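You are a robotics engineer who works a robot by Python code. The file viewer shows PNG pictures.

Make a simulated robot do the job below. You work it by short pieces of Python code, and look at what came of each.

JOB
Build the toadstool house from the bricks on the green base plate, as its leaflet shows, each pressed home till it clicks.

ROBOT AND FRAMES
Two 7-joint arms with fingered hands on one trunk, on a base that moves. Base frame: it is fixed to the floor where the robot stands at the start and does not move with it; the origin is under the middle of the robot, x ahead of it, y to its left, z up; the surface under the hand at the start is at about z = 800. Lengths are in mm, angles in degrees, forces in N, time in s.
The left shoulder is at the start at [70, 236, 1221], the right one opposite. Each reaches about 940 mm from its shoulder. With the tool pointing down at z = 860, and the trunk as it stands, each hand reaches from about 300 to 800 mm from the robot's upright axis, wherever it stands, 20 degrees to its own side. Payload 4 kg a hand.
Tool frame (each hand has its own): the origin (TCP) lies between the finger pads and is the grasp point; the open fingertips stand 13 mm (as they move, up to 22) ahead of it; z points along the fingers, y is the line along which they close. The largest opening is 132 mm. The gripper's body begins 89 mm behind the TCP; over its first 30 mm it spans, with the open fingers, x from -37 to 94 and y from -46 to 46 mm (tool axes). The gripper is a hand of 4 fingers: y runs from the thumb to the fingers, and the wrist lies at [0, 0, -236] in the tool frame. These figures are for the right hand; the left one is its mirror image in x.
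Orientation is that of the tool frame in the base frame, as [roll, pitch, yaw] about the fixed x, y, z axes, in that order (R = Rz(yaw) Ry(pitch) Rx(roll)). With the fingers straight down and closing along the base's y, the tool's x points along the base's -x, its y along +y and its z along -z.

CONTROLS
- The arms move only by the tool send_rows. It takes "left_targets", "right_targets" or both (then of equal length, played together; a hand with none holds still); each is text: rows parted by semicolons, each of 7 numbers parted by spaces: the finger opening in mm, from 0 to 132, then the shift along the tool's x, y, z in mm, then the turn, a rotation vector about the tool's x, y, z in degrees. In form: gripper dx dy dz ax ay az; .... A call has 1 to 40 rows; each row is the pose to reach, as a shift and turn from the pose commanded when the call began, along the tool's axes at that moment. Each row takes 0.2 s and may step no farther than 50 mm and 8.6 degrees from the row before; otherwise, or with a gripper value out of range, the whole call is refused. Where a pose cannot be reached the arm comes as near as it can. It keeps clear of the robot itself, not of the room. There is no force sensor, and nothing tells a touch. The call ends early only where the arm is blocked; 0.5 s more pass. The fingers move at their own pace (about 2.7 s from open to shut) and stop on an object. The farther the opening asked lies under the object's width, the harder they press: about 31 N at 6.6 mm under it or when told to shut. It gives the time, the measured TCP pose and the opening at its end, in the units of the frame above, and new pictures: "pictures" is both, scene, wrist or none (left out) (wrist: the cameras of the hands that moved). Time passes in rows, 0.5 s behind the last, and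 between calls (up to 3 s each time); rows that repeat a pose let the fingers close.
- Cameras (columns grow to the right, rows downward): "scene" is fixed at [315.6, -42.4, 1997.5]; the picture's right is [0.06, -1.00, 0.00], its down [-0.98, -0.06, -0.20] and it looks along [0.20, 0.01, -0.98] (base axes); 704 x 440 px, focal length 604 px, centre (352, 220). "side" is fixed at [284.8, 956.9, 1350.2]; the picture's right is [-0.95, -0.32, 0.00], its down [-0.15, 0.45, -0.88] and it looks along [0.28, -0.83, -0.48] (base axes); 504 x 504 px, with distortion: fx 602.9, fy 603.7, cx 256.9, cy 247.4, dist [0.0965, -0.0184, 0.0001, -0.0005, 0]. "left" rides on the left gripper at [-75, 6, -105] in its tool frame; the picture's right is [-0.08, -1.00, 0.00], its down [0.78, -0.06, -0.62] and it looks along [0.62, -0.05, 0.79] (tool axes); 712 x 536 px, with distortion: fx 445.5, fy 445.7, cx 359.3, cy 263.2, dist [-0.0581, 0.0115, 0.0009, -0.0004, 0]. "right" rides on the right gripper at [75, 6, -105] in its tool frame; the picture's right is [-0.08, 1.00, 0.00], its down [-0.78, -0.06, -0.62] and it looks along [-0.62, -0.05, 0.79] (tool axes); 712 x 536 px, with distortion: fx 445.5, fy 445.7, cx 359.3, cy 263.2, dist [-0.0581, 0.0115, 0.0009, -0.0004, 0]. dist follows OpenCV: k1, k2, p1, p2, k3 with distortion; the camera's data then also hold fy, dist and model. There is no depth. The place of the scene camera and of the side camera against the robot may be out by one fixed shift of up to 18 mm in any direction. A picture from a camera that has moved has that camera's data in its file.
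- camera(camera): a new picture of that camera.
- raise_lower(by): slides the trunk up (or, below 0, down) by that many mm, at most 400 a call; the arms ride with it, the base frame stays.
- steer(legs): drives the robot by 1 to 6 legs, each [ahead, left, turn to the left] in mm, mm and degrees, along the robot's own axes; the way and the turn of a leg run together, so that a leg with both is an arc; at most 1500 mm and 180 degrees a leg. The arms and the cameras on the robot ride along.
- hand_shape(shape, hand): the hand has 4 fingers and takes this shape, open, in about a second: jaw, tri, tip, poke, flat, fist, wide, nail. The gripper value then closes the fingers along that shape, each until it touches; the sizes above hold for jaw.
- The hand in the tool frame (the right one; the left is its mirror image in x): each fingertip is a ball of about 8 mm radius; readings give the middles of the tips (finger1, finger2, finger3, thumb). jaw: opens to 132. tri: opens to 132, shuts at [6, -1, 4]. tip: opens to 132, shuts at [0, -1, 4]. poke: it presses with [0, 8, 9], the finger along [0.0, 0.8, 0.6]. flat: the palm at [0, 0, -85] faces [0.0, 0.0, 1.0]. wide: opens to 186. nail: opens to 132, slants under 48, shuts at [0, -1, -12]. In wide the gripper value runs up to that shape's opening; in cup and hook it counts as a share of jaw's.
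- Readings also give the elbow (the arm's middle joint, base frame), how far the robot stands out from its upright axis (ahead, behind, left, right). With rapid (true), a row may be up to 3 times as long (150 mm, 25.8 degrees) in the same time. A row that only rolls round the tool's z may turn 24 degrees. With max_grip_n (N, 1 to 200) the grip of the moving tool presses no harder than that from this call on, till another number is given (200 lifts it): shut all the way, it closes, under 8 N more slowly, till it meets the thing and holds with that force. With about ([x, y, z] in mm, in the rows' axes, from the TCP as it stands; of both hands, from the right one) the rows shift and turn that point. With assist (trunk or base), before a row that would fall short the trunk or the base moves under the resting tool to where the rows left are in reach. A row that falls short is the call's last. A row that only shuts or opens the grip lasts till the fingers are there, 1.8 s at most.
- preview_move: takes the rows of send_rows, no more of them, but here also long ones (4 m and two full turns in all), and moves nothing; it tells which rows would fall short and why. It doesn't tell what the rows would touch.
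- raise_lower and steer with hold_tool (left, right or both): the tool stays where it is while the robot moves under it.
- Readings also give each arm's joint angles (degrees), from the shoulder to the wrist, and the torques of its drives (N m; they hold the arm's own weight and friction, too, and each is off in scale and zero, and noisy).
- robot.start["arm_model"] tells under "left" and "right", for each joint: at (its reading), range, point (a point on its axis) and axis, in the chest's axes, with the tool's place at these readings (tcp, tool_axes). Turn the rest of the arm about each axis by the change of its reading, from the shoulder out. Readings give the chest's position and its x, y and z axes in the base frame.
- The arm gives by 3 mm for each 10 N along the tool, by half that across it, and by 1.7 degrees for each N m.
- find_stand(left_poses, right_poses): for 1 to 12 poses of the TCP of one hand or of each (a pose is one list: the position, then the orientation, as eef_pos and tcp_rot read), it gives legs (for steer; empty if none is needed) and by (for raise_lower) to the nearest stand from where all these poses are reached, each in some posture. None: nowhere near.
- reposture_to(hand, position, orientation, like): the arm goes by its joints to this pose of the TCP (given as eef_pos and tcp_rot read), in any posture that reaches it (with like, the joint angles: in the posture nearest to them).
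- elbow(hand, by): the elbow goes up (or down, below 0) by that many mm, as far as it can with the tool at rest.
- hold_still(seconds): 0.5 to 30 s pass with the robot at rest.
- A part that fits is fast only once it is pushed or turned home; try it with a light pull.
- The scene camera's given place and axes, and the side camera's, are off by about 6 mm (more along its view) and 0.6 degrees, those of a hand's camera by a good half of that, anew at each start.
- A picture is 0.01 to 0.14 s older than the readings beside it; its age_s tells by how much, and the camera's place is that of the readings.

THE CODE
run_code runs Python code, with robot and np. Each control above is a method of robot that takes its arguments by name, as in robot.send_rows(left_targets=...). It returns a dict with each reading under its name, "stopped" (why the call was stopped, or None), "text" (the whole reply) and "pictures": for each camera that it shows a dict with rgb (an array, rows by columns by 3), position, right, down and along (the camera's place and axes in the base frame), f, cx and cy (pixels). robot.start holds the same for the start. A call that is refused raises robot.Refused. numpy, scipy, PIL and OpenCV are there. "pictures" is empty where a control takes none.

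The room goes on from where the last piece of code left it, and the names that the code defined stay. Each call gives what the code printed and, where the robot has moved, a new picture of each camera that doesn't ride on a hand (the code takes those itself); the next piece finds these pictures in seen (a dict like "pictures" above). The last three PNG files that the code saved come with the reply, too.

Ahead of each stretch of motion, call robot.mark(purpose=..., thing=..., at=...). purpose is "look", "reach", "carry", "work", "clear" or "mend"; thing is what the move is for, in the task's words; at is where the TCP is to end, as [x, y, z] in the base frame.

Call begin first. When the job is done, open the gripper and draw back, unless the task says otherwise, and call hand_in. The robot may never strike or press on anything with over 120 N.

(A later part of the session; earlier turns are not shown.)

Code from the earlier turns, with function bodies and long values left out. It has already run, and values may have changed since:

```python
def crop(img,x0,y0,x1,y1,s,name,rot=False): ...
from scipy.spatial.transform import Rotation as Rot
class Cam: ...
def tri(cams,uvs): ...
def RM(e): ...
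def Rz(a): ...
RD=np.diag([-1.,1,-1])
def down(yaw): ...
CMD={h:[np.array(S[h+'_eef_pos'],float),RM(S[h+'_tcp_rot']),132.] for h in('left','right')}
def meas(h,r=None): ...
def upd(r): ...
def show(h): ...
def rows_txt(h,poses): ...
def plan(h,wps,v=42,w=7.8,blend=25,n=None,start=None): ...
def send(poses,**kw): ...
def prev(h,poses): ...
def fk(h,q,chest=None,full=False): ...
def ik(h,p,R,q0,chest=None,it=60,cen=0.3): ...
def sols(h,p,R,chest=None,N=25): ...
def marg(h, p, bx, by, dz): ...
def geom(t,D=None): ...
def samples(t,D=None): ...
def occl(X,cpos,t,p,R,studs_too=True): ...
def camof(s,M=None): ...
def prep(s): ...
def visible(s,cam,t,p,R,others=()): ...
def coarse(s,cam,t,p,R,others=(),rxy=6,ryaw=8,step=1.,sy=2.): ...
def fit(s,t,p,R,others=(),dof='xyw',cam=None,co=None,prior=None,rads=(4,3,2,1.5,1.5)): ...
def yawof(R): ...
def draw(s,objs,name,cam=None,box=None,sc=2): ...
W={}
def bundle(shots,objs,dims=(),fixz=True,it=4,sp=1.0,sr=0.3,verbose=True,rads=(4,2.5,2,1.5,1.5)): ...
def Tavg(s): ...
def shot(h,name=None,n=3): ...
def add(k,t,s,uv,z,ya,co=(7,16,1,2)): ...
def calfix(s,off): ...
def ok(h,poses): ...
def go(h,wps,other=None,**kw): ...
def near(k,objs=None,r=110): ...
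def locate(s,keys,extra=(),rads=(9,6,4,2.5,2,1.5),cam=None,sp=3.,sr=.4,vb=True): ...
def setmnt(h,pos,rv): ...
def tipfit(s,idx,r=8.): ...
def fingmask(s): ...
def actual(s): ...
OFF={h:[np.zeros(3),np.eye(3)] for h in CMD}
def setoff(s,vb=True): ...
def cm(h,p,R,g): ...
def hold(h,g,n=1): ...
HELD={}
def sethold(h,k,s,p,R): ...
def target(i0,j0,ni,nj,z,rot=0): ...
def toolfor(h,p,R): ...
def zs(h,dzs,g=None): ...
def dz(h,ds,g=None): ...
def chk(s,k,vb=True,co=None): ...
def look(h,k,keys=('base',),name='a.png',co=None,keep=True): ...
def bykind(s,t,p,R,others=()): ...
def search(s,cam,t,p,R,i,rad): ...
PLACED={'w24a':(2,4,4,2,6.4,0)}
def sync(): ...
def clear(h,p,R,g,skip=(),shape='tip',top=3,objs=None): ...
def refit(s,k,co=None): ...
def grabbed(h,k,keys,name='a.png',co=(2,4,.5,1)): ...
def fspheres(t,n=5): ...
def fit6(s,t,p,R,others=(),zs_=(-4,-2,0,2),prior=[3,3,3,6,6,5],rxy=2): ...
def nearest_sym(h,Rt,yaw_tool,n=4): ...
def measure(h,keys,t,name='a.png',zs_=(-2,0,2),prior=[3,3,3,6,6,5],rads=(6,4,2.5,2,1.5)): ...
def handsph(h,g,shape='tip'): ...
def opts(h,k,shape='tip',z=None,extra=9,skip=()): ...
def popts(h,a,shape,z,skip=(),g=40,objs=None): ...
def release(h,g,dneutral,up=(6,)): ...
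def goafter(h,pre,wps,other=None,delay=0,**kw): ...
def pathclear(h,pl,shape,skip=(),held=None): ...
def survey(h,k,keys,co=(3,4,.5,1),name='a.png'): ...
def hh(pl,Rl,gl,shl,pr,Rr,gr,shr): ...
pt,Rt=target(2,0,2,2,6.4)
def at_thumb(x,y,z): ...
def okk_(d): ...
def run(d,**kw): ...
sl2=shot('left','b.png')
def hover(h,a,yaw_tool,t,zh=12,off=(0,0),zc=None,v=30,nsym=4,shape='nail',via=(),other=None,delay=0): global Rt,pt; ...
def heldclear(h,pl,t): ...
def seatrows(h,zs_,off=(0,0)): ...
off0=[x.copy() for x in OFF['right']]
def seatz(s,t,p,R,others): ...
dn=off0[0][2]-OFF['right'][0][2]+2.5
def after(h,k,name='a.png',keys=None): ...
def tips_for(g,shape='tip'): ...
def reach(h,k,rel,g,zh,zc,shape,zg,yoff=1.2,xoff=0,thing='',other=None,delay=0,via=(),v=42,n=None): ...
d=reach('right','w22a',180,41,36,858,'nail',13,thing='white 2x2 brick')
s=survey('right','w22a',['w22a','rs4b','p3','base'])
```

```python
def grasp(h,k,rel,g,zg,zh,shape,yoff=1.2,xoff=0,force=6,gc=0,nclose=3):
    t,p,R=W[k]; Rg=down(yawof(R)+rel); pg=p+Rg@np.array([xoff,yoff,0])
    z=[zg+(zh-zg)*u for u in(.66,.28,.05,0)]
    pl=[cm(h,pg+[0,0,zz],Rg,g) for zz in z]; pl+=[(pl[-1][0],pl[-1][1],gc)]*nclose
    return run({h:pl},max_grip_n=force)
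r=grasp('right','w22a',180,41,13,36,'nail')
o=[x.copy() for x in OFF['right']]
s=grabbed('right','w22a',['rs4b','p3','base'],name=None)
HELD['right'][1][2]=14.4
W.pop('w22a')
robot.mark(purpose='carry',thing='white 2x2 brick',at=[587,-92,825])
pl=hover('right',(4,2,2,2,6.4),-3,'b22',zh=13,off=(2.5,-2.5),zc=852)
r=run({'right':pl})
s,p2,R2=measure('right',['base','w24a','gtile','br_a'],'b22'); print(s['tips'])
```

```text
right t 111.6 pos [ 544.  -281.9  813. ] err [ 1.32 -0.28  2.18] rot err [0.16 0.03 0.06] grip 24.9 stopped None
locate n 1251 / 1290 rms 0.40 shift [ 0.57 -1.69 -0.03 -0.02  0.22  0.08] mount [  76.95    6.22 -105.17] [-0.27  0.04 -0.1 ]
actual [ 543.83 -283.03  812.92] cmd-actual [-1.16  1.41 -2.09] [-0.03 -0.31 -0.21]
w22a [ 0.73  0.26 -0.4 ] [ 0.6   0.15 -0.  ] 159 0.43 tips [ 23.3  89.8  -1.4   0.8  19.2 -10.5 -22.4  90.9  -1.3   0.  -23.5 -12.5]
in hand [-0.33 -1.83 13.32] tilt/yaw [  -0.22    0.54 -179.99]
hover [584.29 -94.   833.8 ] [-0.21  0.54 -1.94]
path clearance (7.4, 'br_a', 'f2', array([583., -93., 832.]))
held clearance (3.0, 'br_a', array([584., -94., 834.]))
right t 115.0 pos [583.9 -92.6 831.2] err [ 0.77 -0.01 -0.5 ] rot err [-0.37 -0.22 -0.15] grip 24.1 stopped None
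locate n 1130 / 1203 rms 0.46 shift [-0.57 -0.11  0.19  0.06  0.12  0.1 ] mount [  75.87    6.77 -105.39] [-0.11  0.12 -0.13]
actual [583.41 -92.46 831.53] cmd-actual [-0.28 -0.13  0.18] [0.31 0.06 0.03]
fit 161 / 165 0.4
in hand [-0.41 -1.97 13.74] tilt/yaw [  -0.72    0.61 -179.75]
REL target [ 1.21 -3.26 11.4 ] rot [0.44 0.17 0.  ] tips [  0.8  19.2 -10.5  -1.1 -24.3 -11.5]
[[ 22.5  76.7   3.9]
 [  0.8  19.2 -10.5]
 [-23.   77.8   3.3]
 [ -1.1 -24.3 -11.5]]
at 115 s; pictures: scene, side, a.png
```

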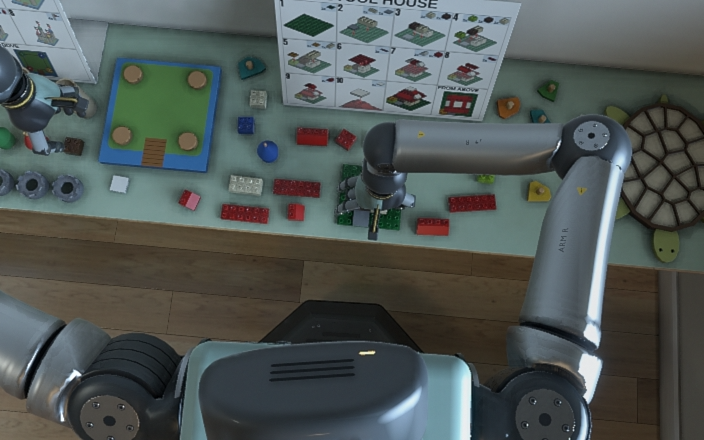

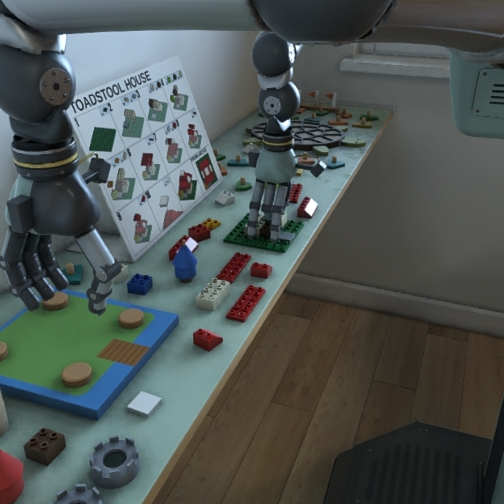

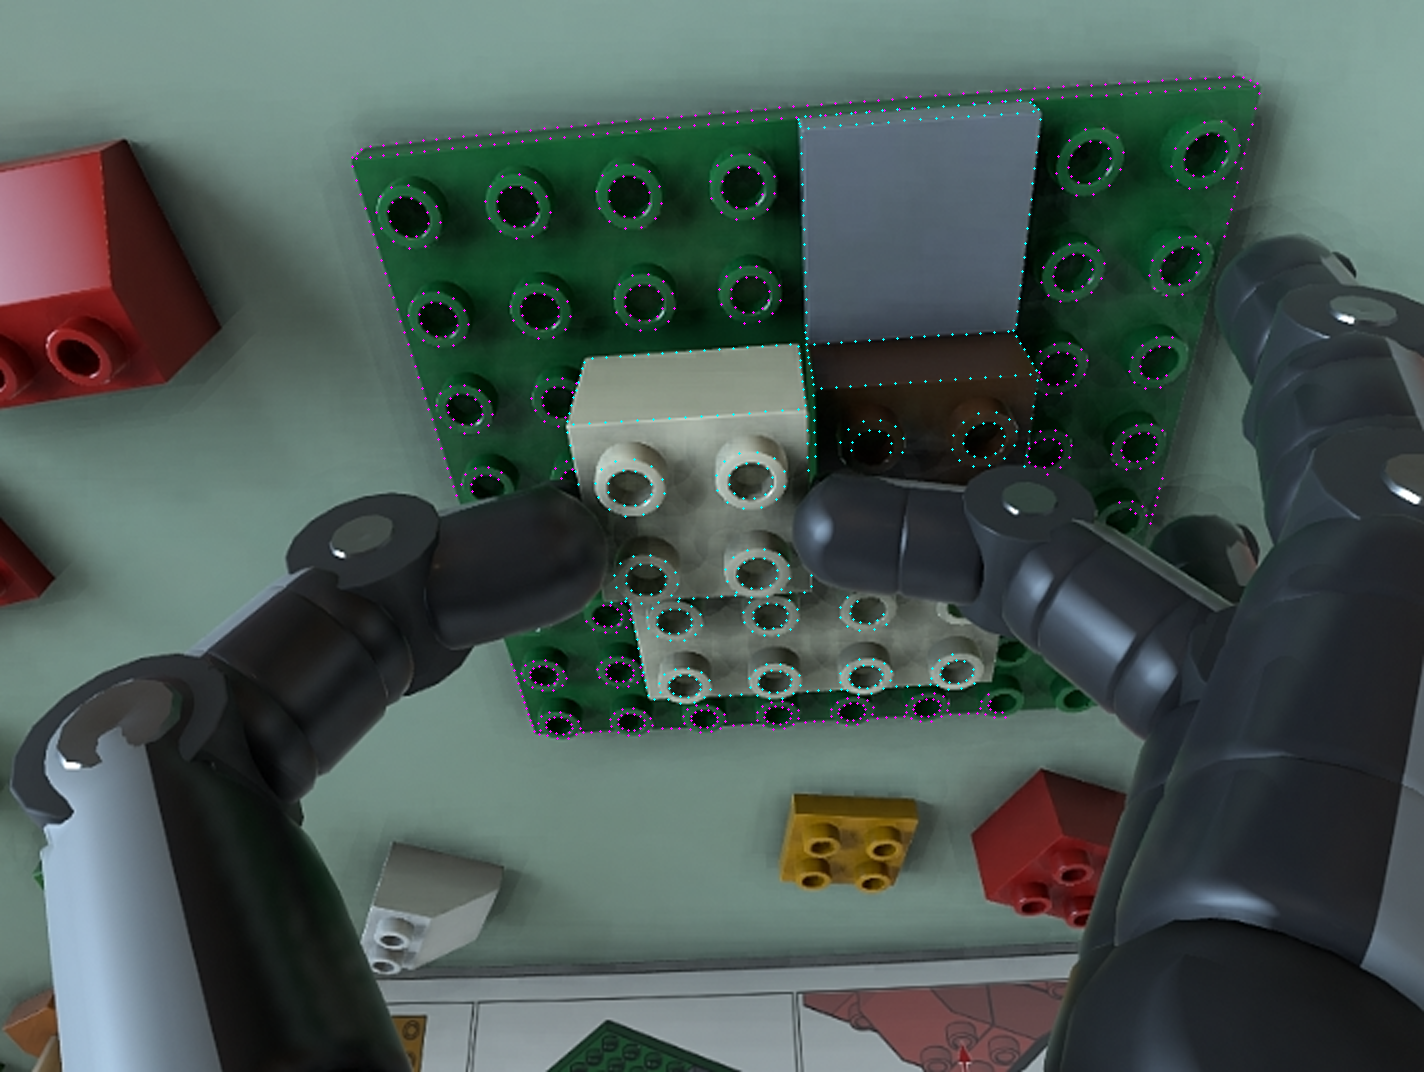

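```python
OFFP={('right',0):[x.copy() for x in OFF['right']]}
r=send({'right':seatrows('right',[9.5,7.5,6.6],off=(-.1,.2))})
s,p2,R2=measure('right',['base','w24a','gtile','br_a'],'b22',zs_=(0,))
```

```text
right t 115.8 pos [588.9 -92.4 826.6] err [ 2.16 -1.04 -0.29] rot err [-0.29 -0.06 -0.15] grip 24.1 stopped None
locate n 1137 / 1216 rms 0.47 shift [-0.38 -0.25  1.04  0.08  0.08  0.16] mount [  75.68    6.62 -106.23] [-0.13  0.08 -0.18]
actual [587.16 -91.53 827.31] cmd-actual [-0.42  0.18 -0.41] [ 0.22 -0.04 -0.08]
fit 162 / 165 0.39
in hand [-0.41 -1.95 13.78] tilt/yaw [  -0.79    0.54 -179.73]
REL target [0.16 0.33 7.15] rot [-0.18  0.16  0.13] tips [  0.8  19.2 -10.5  -1.1 -24.3 -11.5]
at 116 s; pictures: scene, side, a.png
```

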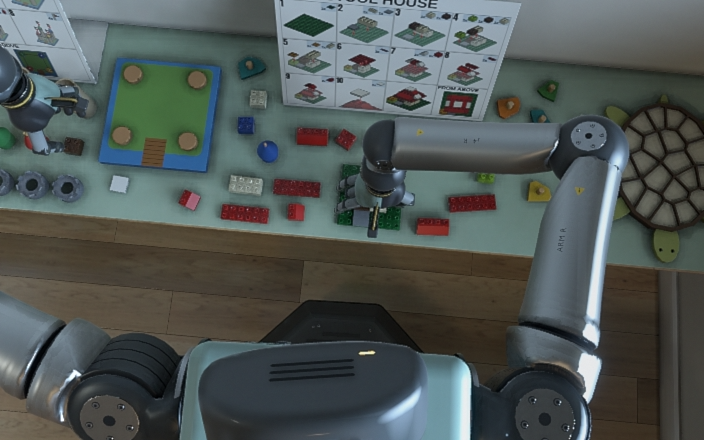

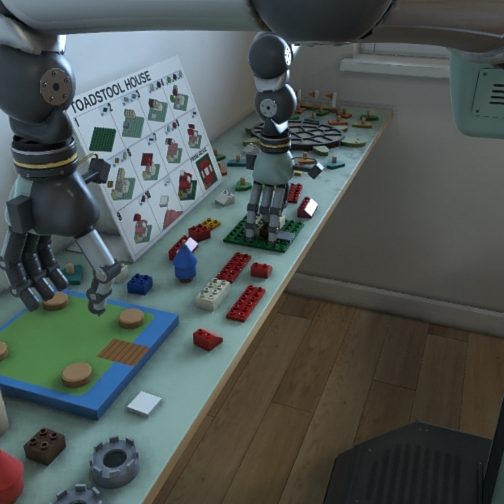

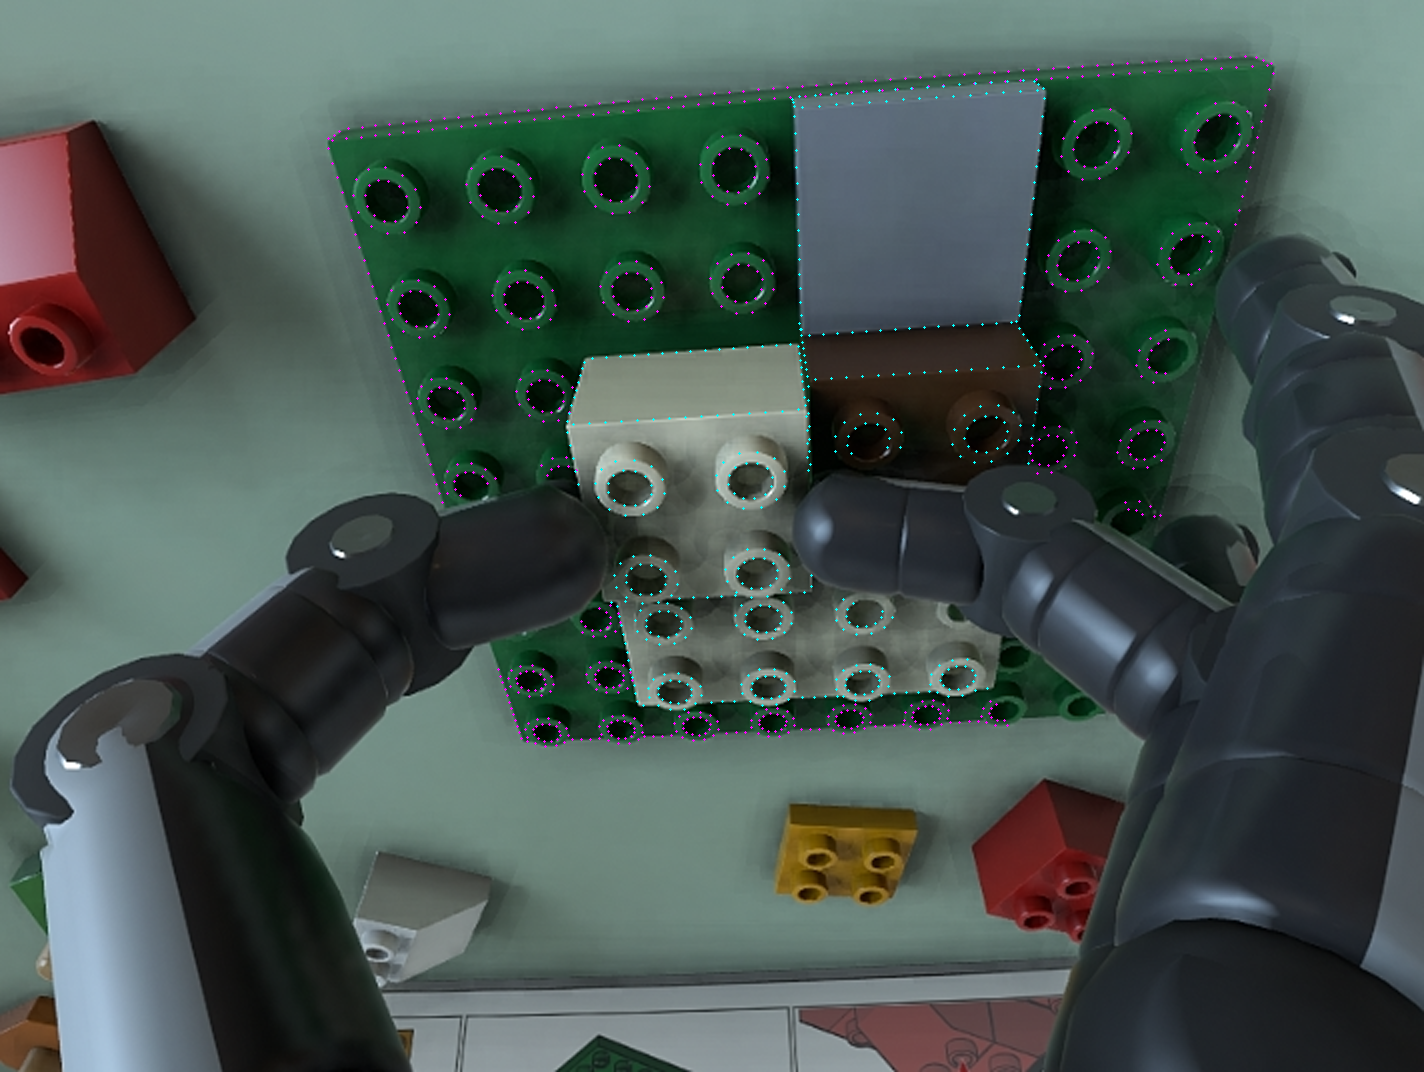

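```python
r=send({'right':dz('right',[-1])+dz('right',[-1],36)+dz('right',[4,10],36)})
W['w22a']=['b22',pt+[0,0,3.8],Rt.copy()]
s,p2,R2=look('right','w22a',keys=('base','w24a','gtile','br_a'),keep=False)
```

```text
right t 118.1 pos [588.7 -90.9 836.6] err [ 1.96  0.46 -0.29] rot err [-0.19 -0.17 -0.15] grip 37.0 stopped None
locate n 447 / 1344 rms 0.94 shift [ 0.09 -2.21 -1.59 -0.02 -0.16  0.2 ] mount [  75.11    4.72 -103.59] [-0.04 -0.16 -0.22]
actual [588.61 -92.87 835.14] cmd-actual [-1.86  1.51  1.76] [ 0.2   0.34 -0.12]
force ~ -7 N tips [  0.1  26.1 -12.1  -0.1 -28.1 -12.2] tq [19.96, -0.71, 7.28, 0.78, 0.12, 0.17, 0.05]
w22a rel target [-2.01  1.83  1.37] rot [1.05 1.79 0.05] 171 0.35
at 118 s; pictures: scene, side, a.png
```

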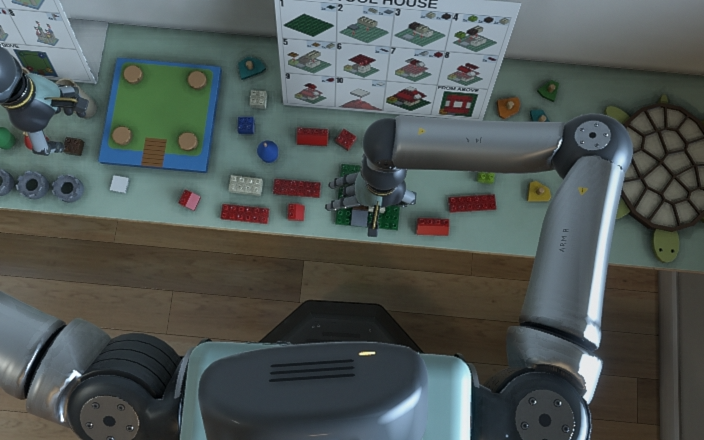

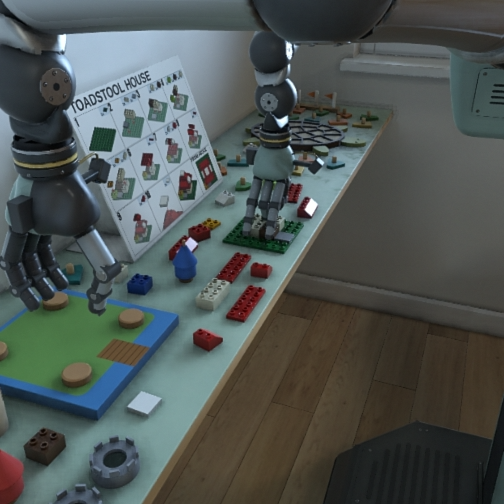

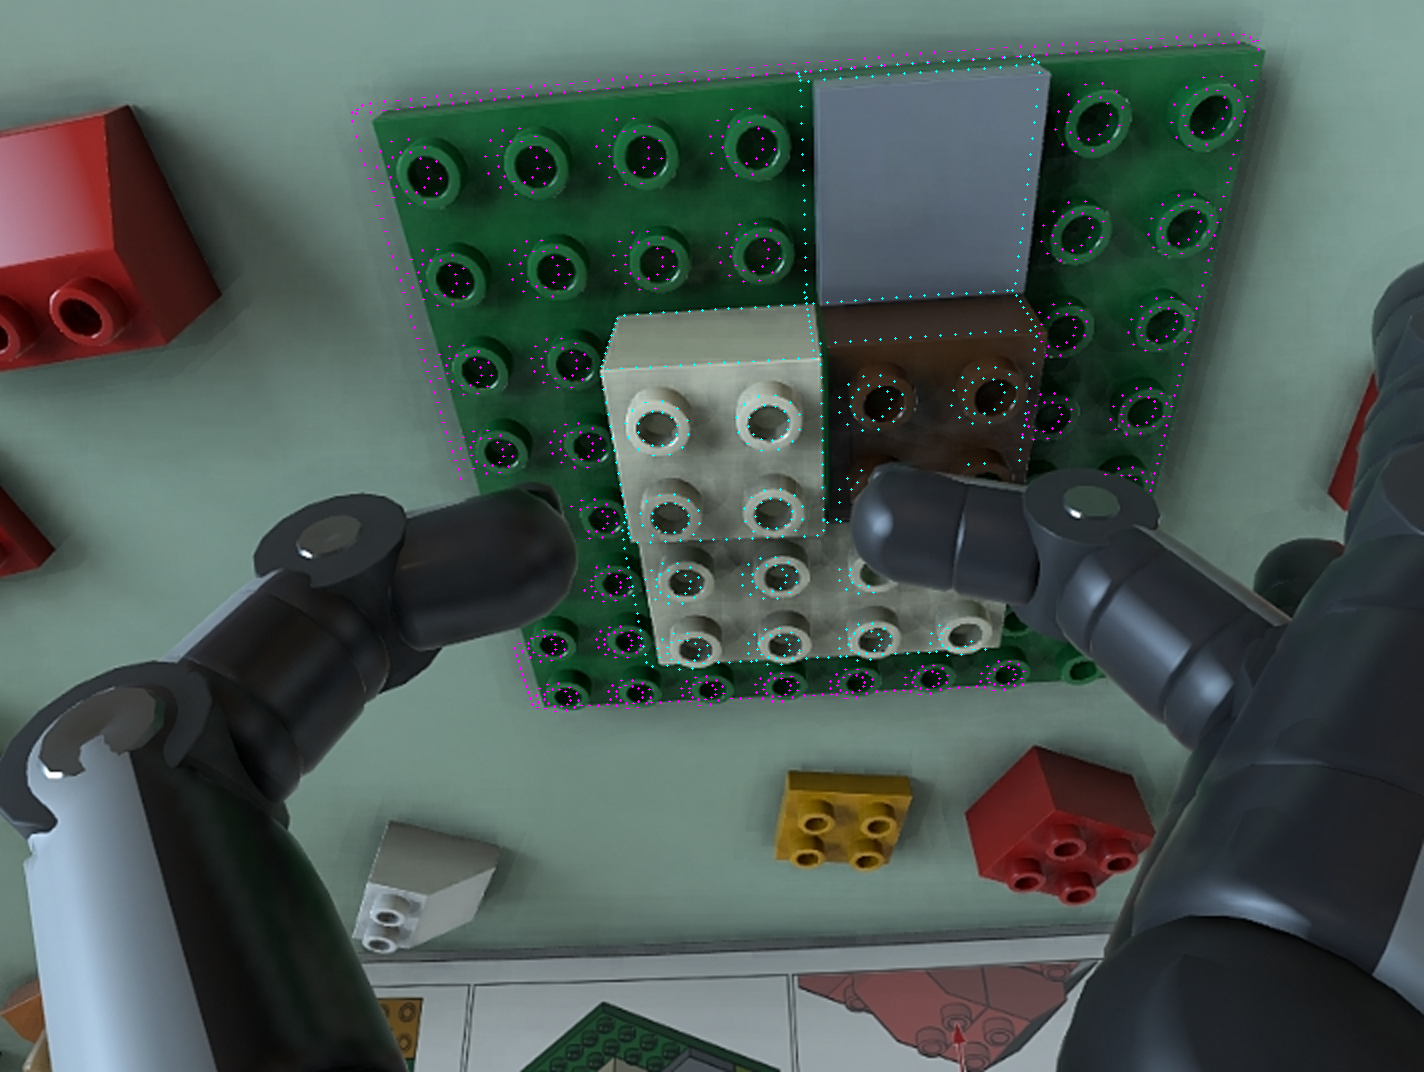

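```python
def findbase(s,loose=(),extra=(),co=(6,3,1,1)):
    prep(s)
    if loose: locate(s,list(loose),vb=False); c=s['cam']
    else: c=camof(s)
    _,p0,R0=W['base']
    p,R,inf=fit(s,'base',p0,R0,others=[W[k] for k in PLACED]+list(extra),cam=c,co=co)
    print('base moved',p-p0,round(yawof(R)-yawof(R0),2),inf['n'],inf['rms'])
    W['base'][1:]=[p,R]; sync(); s['cam']=c
    return lambda q,Q:(p+R@R0.T@(q-p0),R@R0.T@Q)
mv=findbase(s,loose=('yel','r22','ws1','rs4b'),extra=[W['w22a']]); pt,Rt=mv(pt,Rt); W['w22a'][1:]=mv(*W['w22a'][1:])
locate(s,['base','w24a','gtile','br_a'],cam=s['cam'],rads=(3,2,1.5)); setoff(s)
p2,R2=chk(s,'w22a')
draw(s,[W[k] for k in('base','w24a','gtile','br_a')]+[['b22',p2,R2]],'a.png',cam=s['cam'],box=(230,100,560,350),sc=4)
```

```text
base moved [0.4  2.96 0.  ] -0.23 883 0.46
locate n 1273 / 1339 rms 0.45 shift [ 0.02 -0.07  0.33  0.02  0.06  0.02] mount [  75.73    5.73 -105.69] [-0.13  0.1  -0.01]
actual [587.54 -91.88 836.88] cmd-actual [-0.8   0.53  0.01] [0.1  0.08 0.09]
w22a rel target [0.1  0.51 2.97] rot [0.87 1.72 0.06] 180 0.35
at 118 s; pictures: a.png
```

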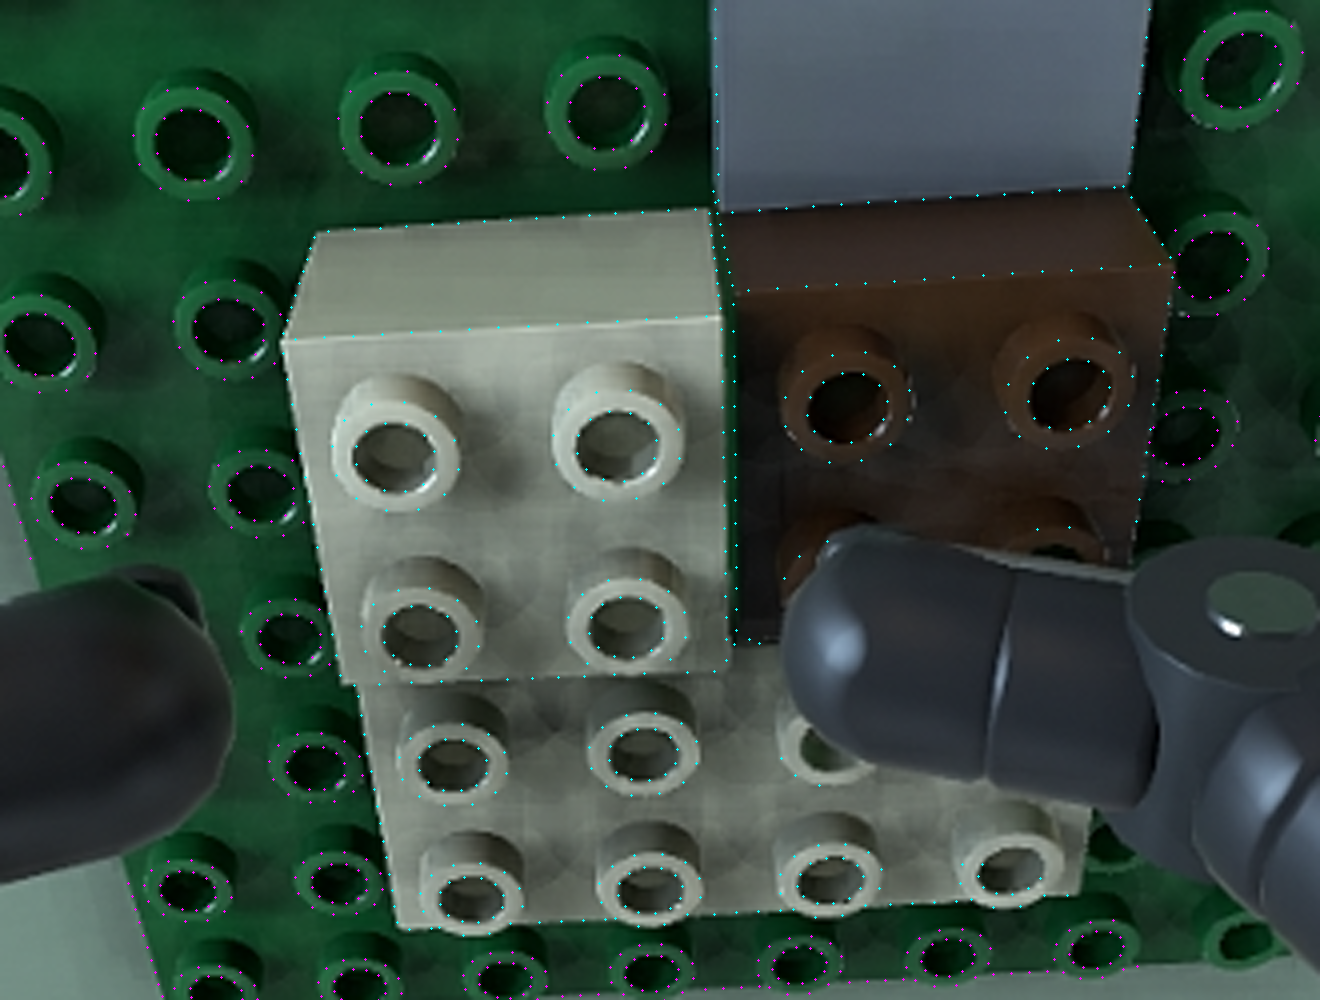

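```python
robot.mark(purpose='work',thing='press white 2x2 brick home',at=[float(pt[0]),float(pt[1]),824])
Rg=down(yawof(W['base'][2])+90); pg=pt+Rg@np.array([0,1.5,0])
pl=[cm('right',np.r_[pg[:2],836],Rg,0)]*4+[cm('right',np.r_[pg[:2],z],Rg,0) for z in(831,826,821,815.5)]
r=send({'right':pl},max_grip_n=12)
W['w22a']=['b22',pt.copy(),Rt.copy()]
s,p2,R2=look('right','w22a',keys=('base','w24a','gtile','br_a')); seatz(s,*W['w22a'],near('w22a'))
```

```text
right t 120.2 pos [588.5 -87.7 823.7] err [1.9  0.72 8.19] rot err [-0.2  -0.18 -0.03] grip 1.4 stopped None
locate n 1078 / 1154 rms 0.49 shift [-0.11 -0.78  0.67  0.12  0.01 -0.02] mount [  75.38    6.11 -105.87] [-0.17  0.02  0.  ]
actual [587.76 -88.17 824.43] cmd-actual [-1.16 -0.25 -8.92] [ 0.09  0.2  -0.1 ]
force ~ 30 N tips [  0.3   3.7 -13.   -0.3  -9.7 -13.8] tq [12.93, -0.41, 2.52, -0.76, 0.58, -0.27, 0.13]
w22a rel target [ 0.04  0.57 -0.23] rot [ 0.92 -0.06  0.11] 77 0.31
z: dz -0.07 tilt [0. 0.] rms 0.44 n 92 | zuv: dz -0.33 tilt [-0.33  0.04] rms 0.47 n 92
at 120 s; pictures: scene, side, a.png
```

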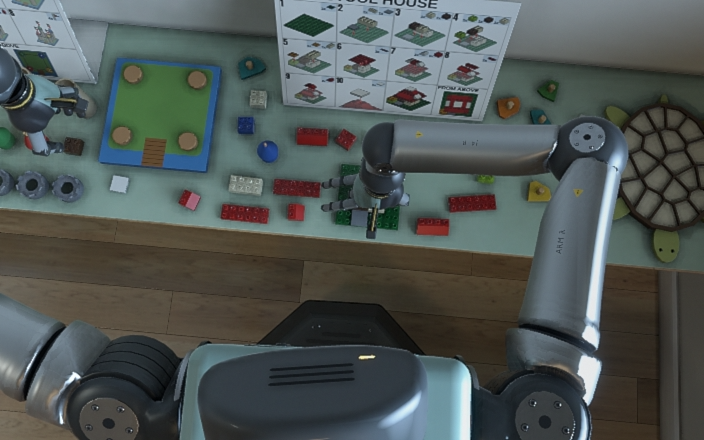

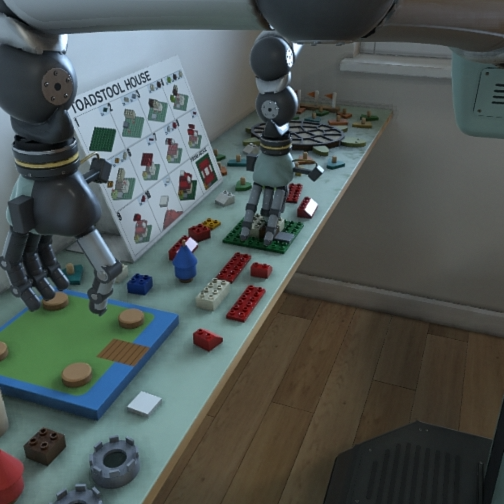

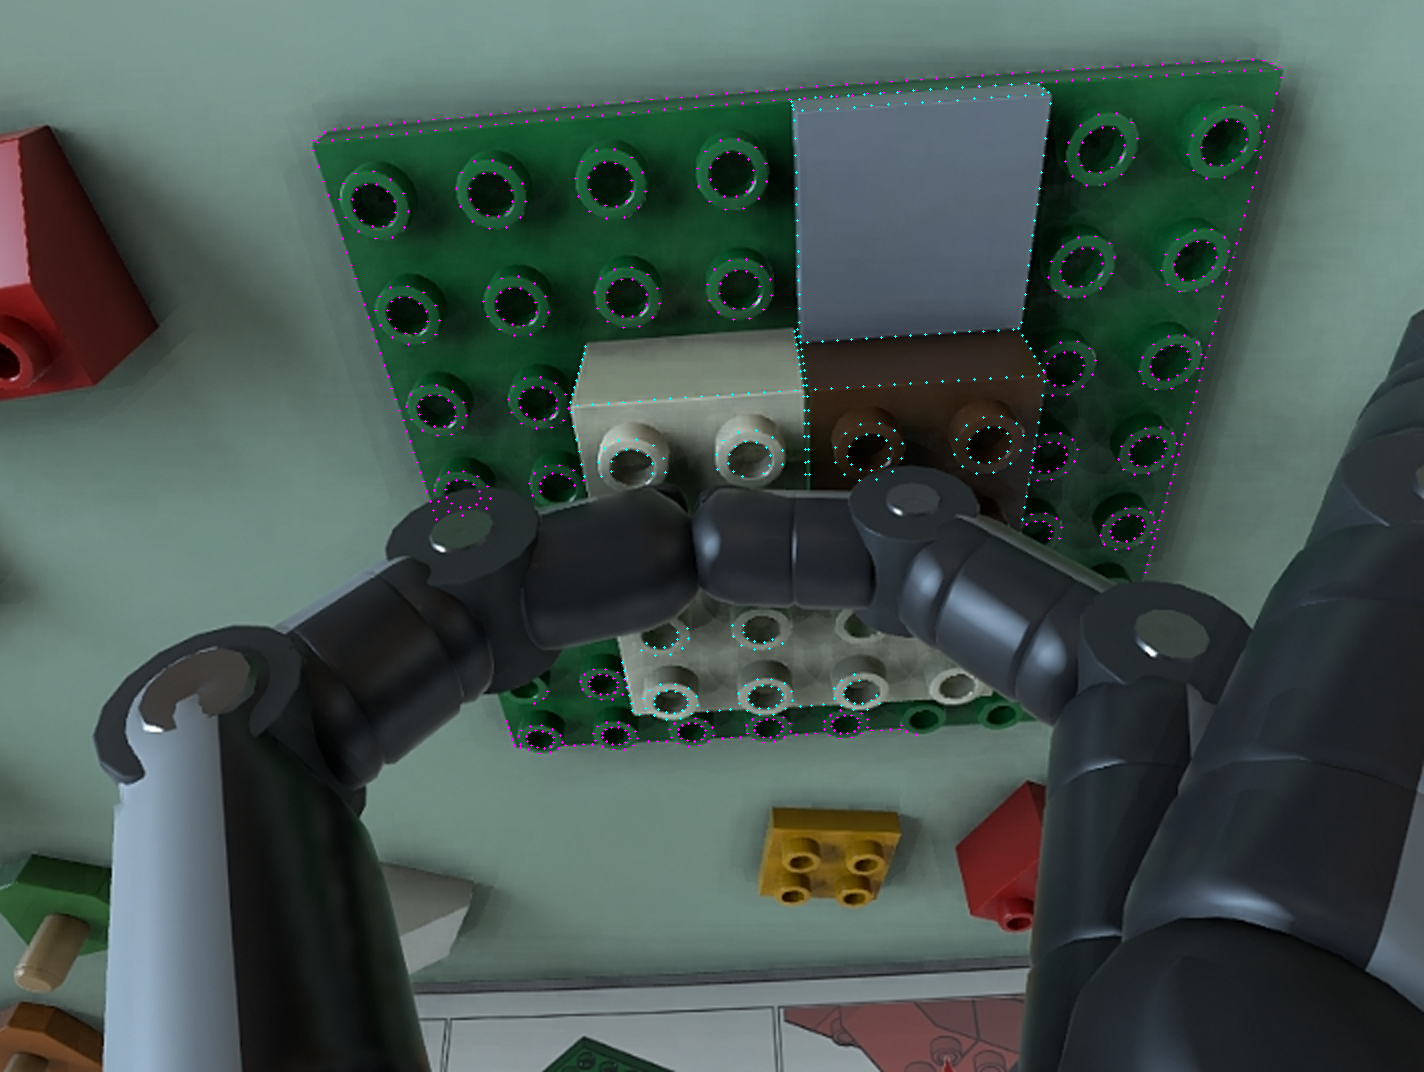

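```python
PLACED['w22a']=(4,2,2,2,6.4,0); sync()
robot.mark(purpose='clear',thing='white 2x2 brick',at=[float(pg[0]),float(pg[1]),848])
r=send({'right':[cm('right',np.r_[pg[:2],z],Rg,g) for z,g in((822,0),(831,0),(841,20),(848,41))]})
s=after('right','w22a')
opts('right','lime','nail'); popts('right',(0,0,2,2,6.4),'nail',11.5,skip=['lime'])
```

```text
right t 121.5 pos [588.  -88.2 848.2] err [1.4  0.22 0.19] rot err [-0.2  -0.08 -0.13] grip 17.7 stopped None
locate n 1229 / 1284 rms 0.47 shift [-0.15 -0.6  -0.15  0.03  0.13  0.02] mount [  75.43    6.3  -105.05] [-0.07  0.13 -0.04]
actual [587.48 -89.29 848.18] cmd-actual [-0.88  0.86 -0.17] [ 0.17 -0.05  0.01]
z: dz -0.02 tilt [0. 0.] rms 0.41 n 182 | zuv: dz 0.02 tilt [ 0.05 -0.08] rms 0.41 n 182
[ 22.5  99.8  -8.5  -0.2  19.1 -11.6 -23.3 102.6 -12.    0.3 -20.1 -11.3]
lime right nail rel 0 yaw -94 [(-8.0, 'puz', 'f1'), (-5.4, 'knob', 'f1'), (10.2, 'p3', 'th')]
lime right nail rel 90 yaw -4 [(15.3, 'ws1', 'f3'), (17.1, 'puz', 'f3'), (27.0, 'p3', 'f1')]
lime right nail rel 180 yaw 86 [(-5.0, 'p3', 'f3'), (9.4, 'puz', 'th'), (14.6, 'knob', 'th')]
lime right nail rel 270 yaw 176 [(-7.5, 'knob', 'f3'), (-2.7, 'puz', 'f3'), (1.9, 'puz', 'f1')]
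place (0, 0, 2, 2, 6.4) nail -93 [(-10.3, 'w24a', 'f3'), (8.3, 'br_a', 'f2'), (17.6, 'gtile', 'th')]
place (0, 0, 2, 2, 6.4) nail -3 [(-1.7, 'rs2a', 'f1'), (6.4, 'p1', 'f3'), (7.0, 'gtile', 'th')]
place (0, 0, 2, 2, 6.4) nail 87 [(6.6, 'br_a', 'th'), (10.0, 'w24a', 'th'), (17.1, 'gtile', 'th')]
place (0, 0, 2, 2, 6.4) nail 177 [(-10.3, 'w22a', 'f1'), (8.7, 'gtile', 'f2'), (9.1, 'br_a', 'f2')]
at 122 s; pictures: scene, side, a.png
```

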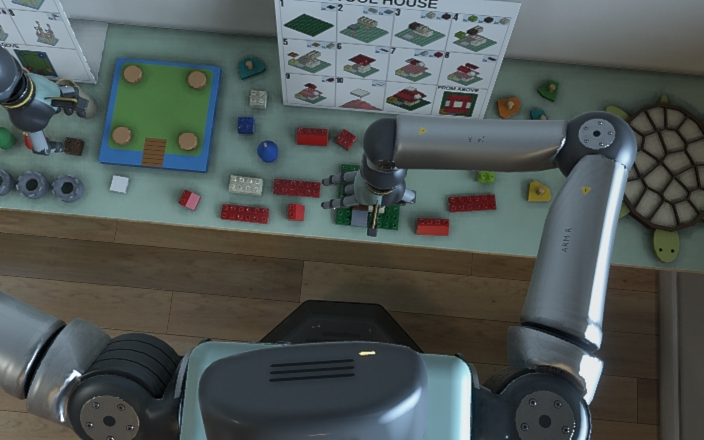

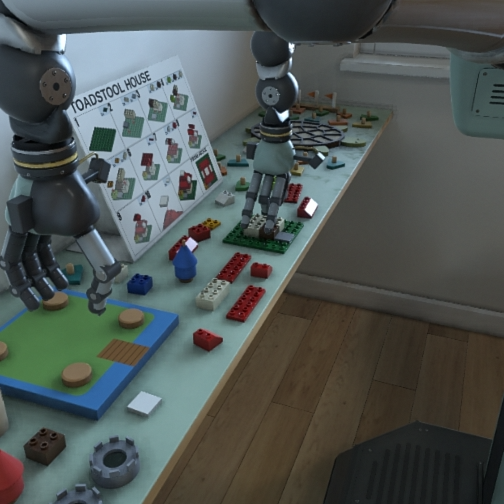

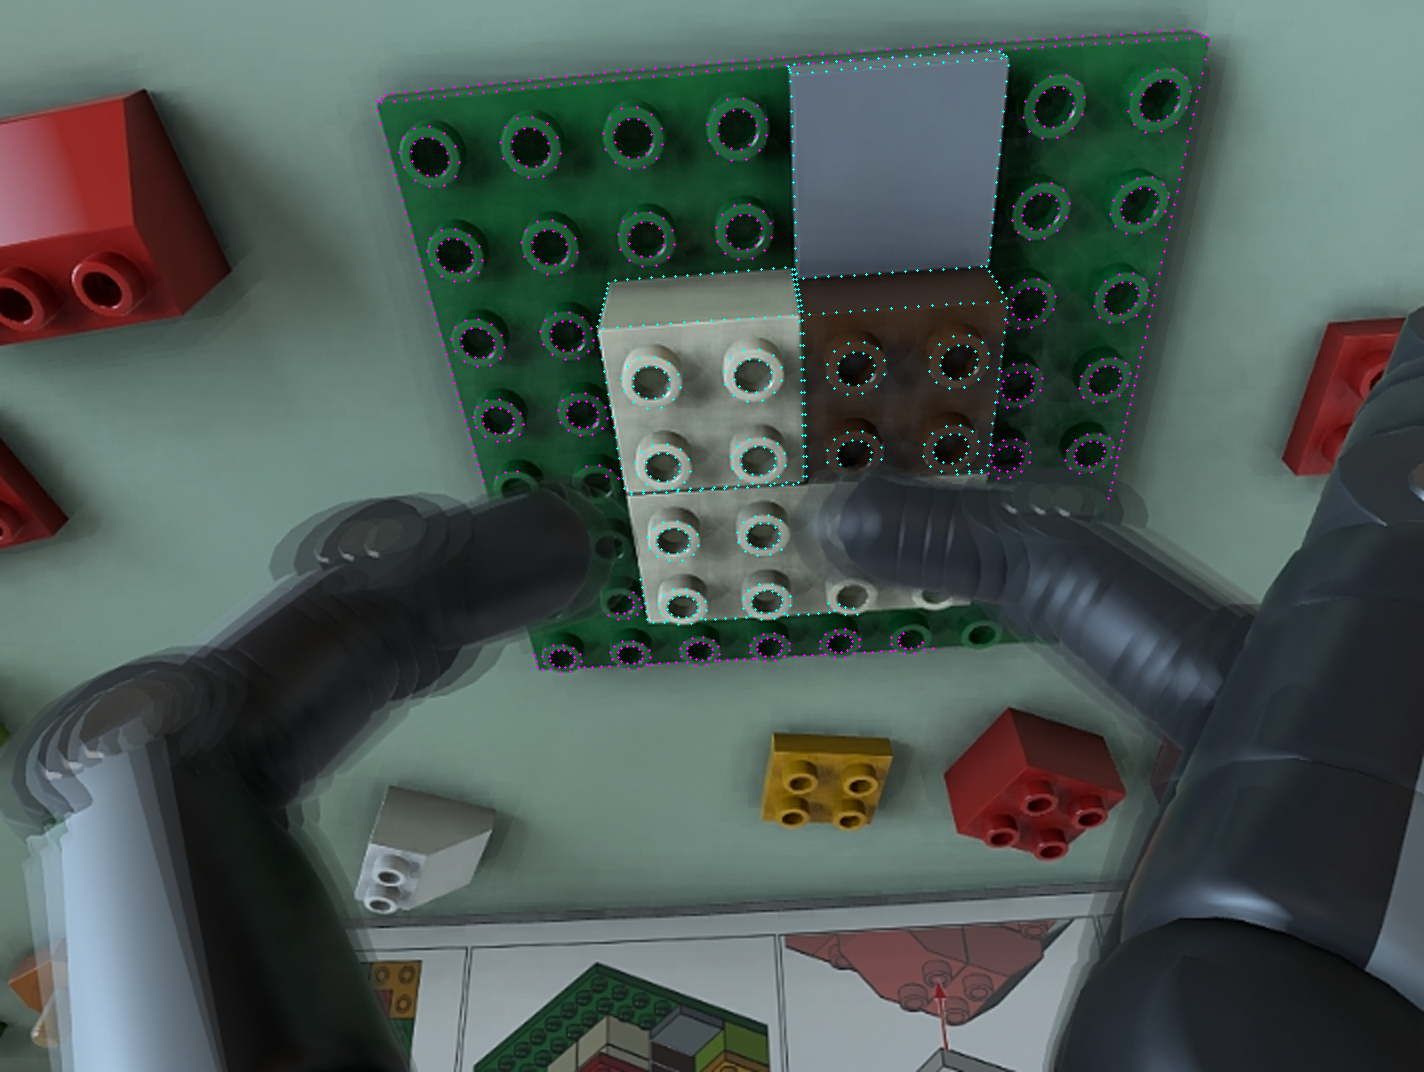

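```python
t,p,R=W['br_b']; RgL=down(yawof(R)+360); pgL=p+RgL@np.array([0,-1.5,0])
locate(sl2,['br_b','wtile']); setoff(sl2)
d=reach('right','lime',90,41,36,850,'nail',13,thing='lime 2x2 brick',other=[cm('left',pgL+[0,0,130],RgL,42),cm('left',pgL+[0,0,68],RgL,42)])
pathclear('left',d['left'],'jaw')
r=run(d)
s=survey('right','lime',['lime','ws1','p3'])
sl3=survey('left','br_b',['br_b'],name='b.png')
```

```text
locate n 211 / 219 rms 0.42 shift [ 0.05  0.59  0.97  0.08 -0.01  0.16] mount [ -69.91    8.19 -100.87] [ 0.2  -0.38 -0.06]
actual [651.67 481.4  985.1 ] cmd-actual [ 3.33 -1.4  -0.1 ] [ 0.01 -0.19  0.03]
grasp yaw -4 clear [(14.4, 'ws1', 'f3'), (17.7, 'puz', 'f3'), (27.2, 'p3', 'f1')]
path clearance (7.6, 'w24a', 'f3', array([ 606., -143.,  848.]))
path clearance (8.3, 'tube', 'f2', array([673., 542., 868.]))
right t 124.1 pos [ 664.3 -310.4  835.7] err [ 1.01 -0.41 -0.13] rot err [-0.17  0.15  0.27] grip 39.5 stopped None
left t 124.1 pos [670.7 542.8 867.2] err [-2.32  1.03 -0.7 ] rot err [-0.03 -0.01 -0.24] grip 42.6 stopped None
locate n 322 / 325 rms 0.40 shift [ 0.41 -0.45 -0.31 -0.05  0.05 -0.02] mount [  74.86    6.48 -104.89] [-0.    0.04 -0.  ]
actual [ 664.18 -311.23  835.69] cmd-actual [-0.88  1.23  0.13] [ 0.19 -0.24 -0.32]
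lime moved [-0.02  0.01  0.  ] 0.08 181 0.39
[ 22.5  99.8  -8.5  -0.3  28.5 -11.  -23.3 102.6 -12.    0.1 -29.8 -12.1]
locate n 183 / 189 rms 0.54 shift [-0.71  0.42  0.78 -0.04  0.08 -0.01] mount [ -70.15    7.45 -100.69] [ 0.28 -0.51  0.1 ]
actual [669.66 543.12 866.82] cmd-actual [ 3.36 -1.35  1.08] [ 0.16 -0.08  0.31]
br_b moved [-0.   -0.01  0.  ] 0.05 184 0.54
[-22.8  29.1   5.5  -0.3  28.6   4.7  23.1  29.8   5.   -0.3 -30.9   2.6]
at 124 s; pictures: scene, side, a.png, b.png
```

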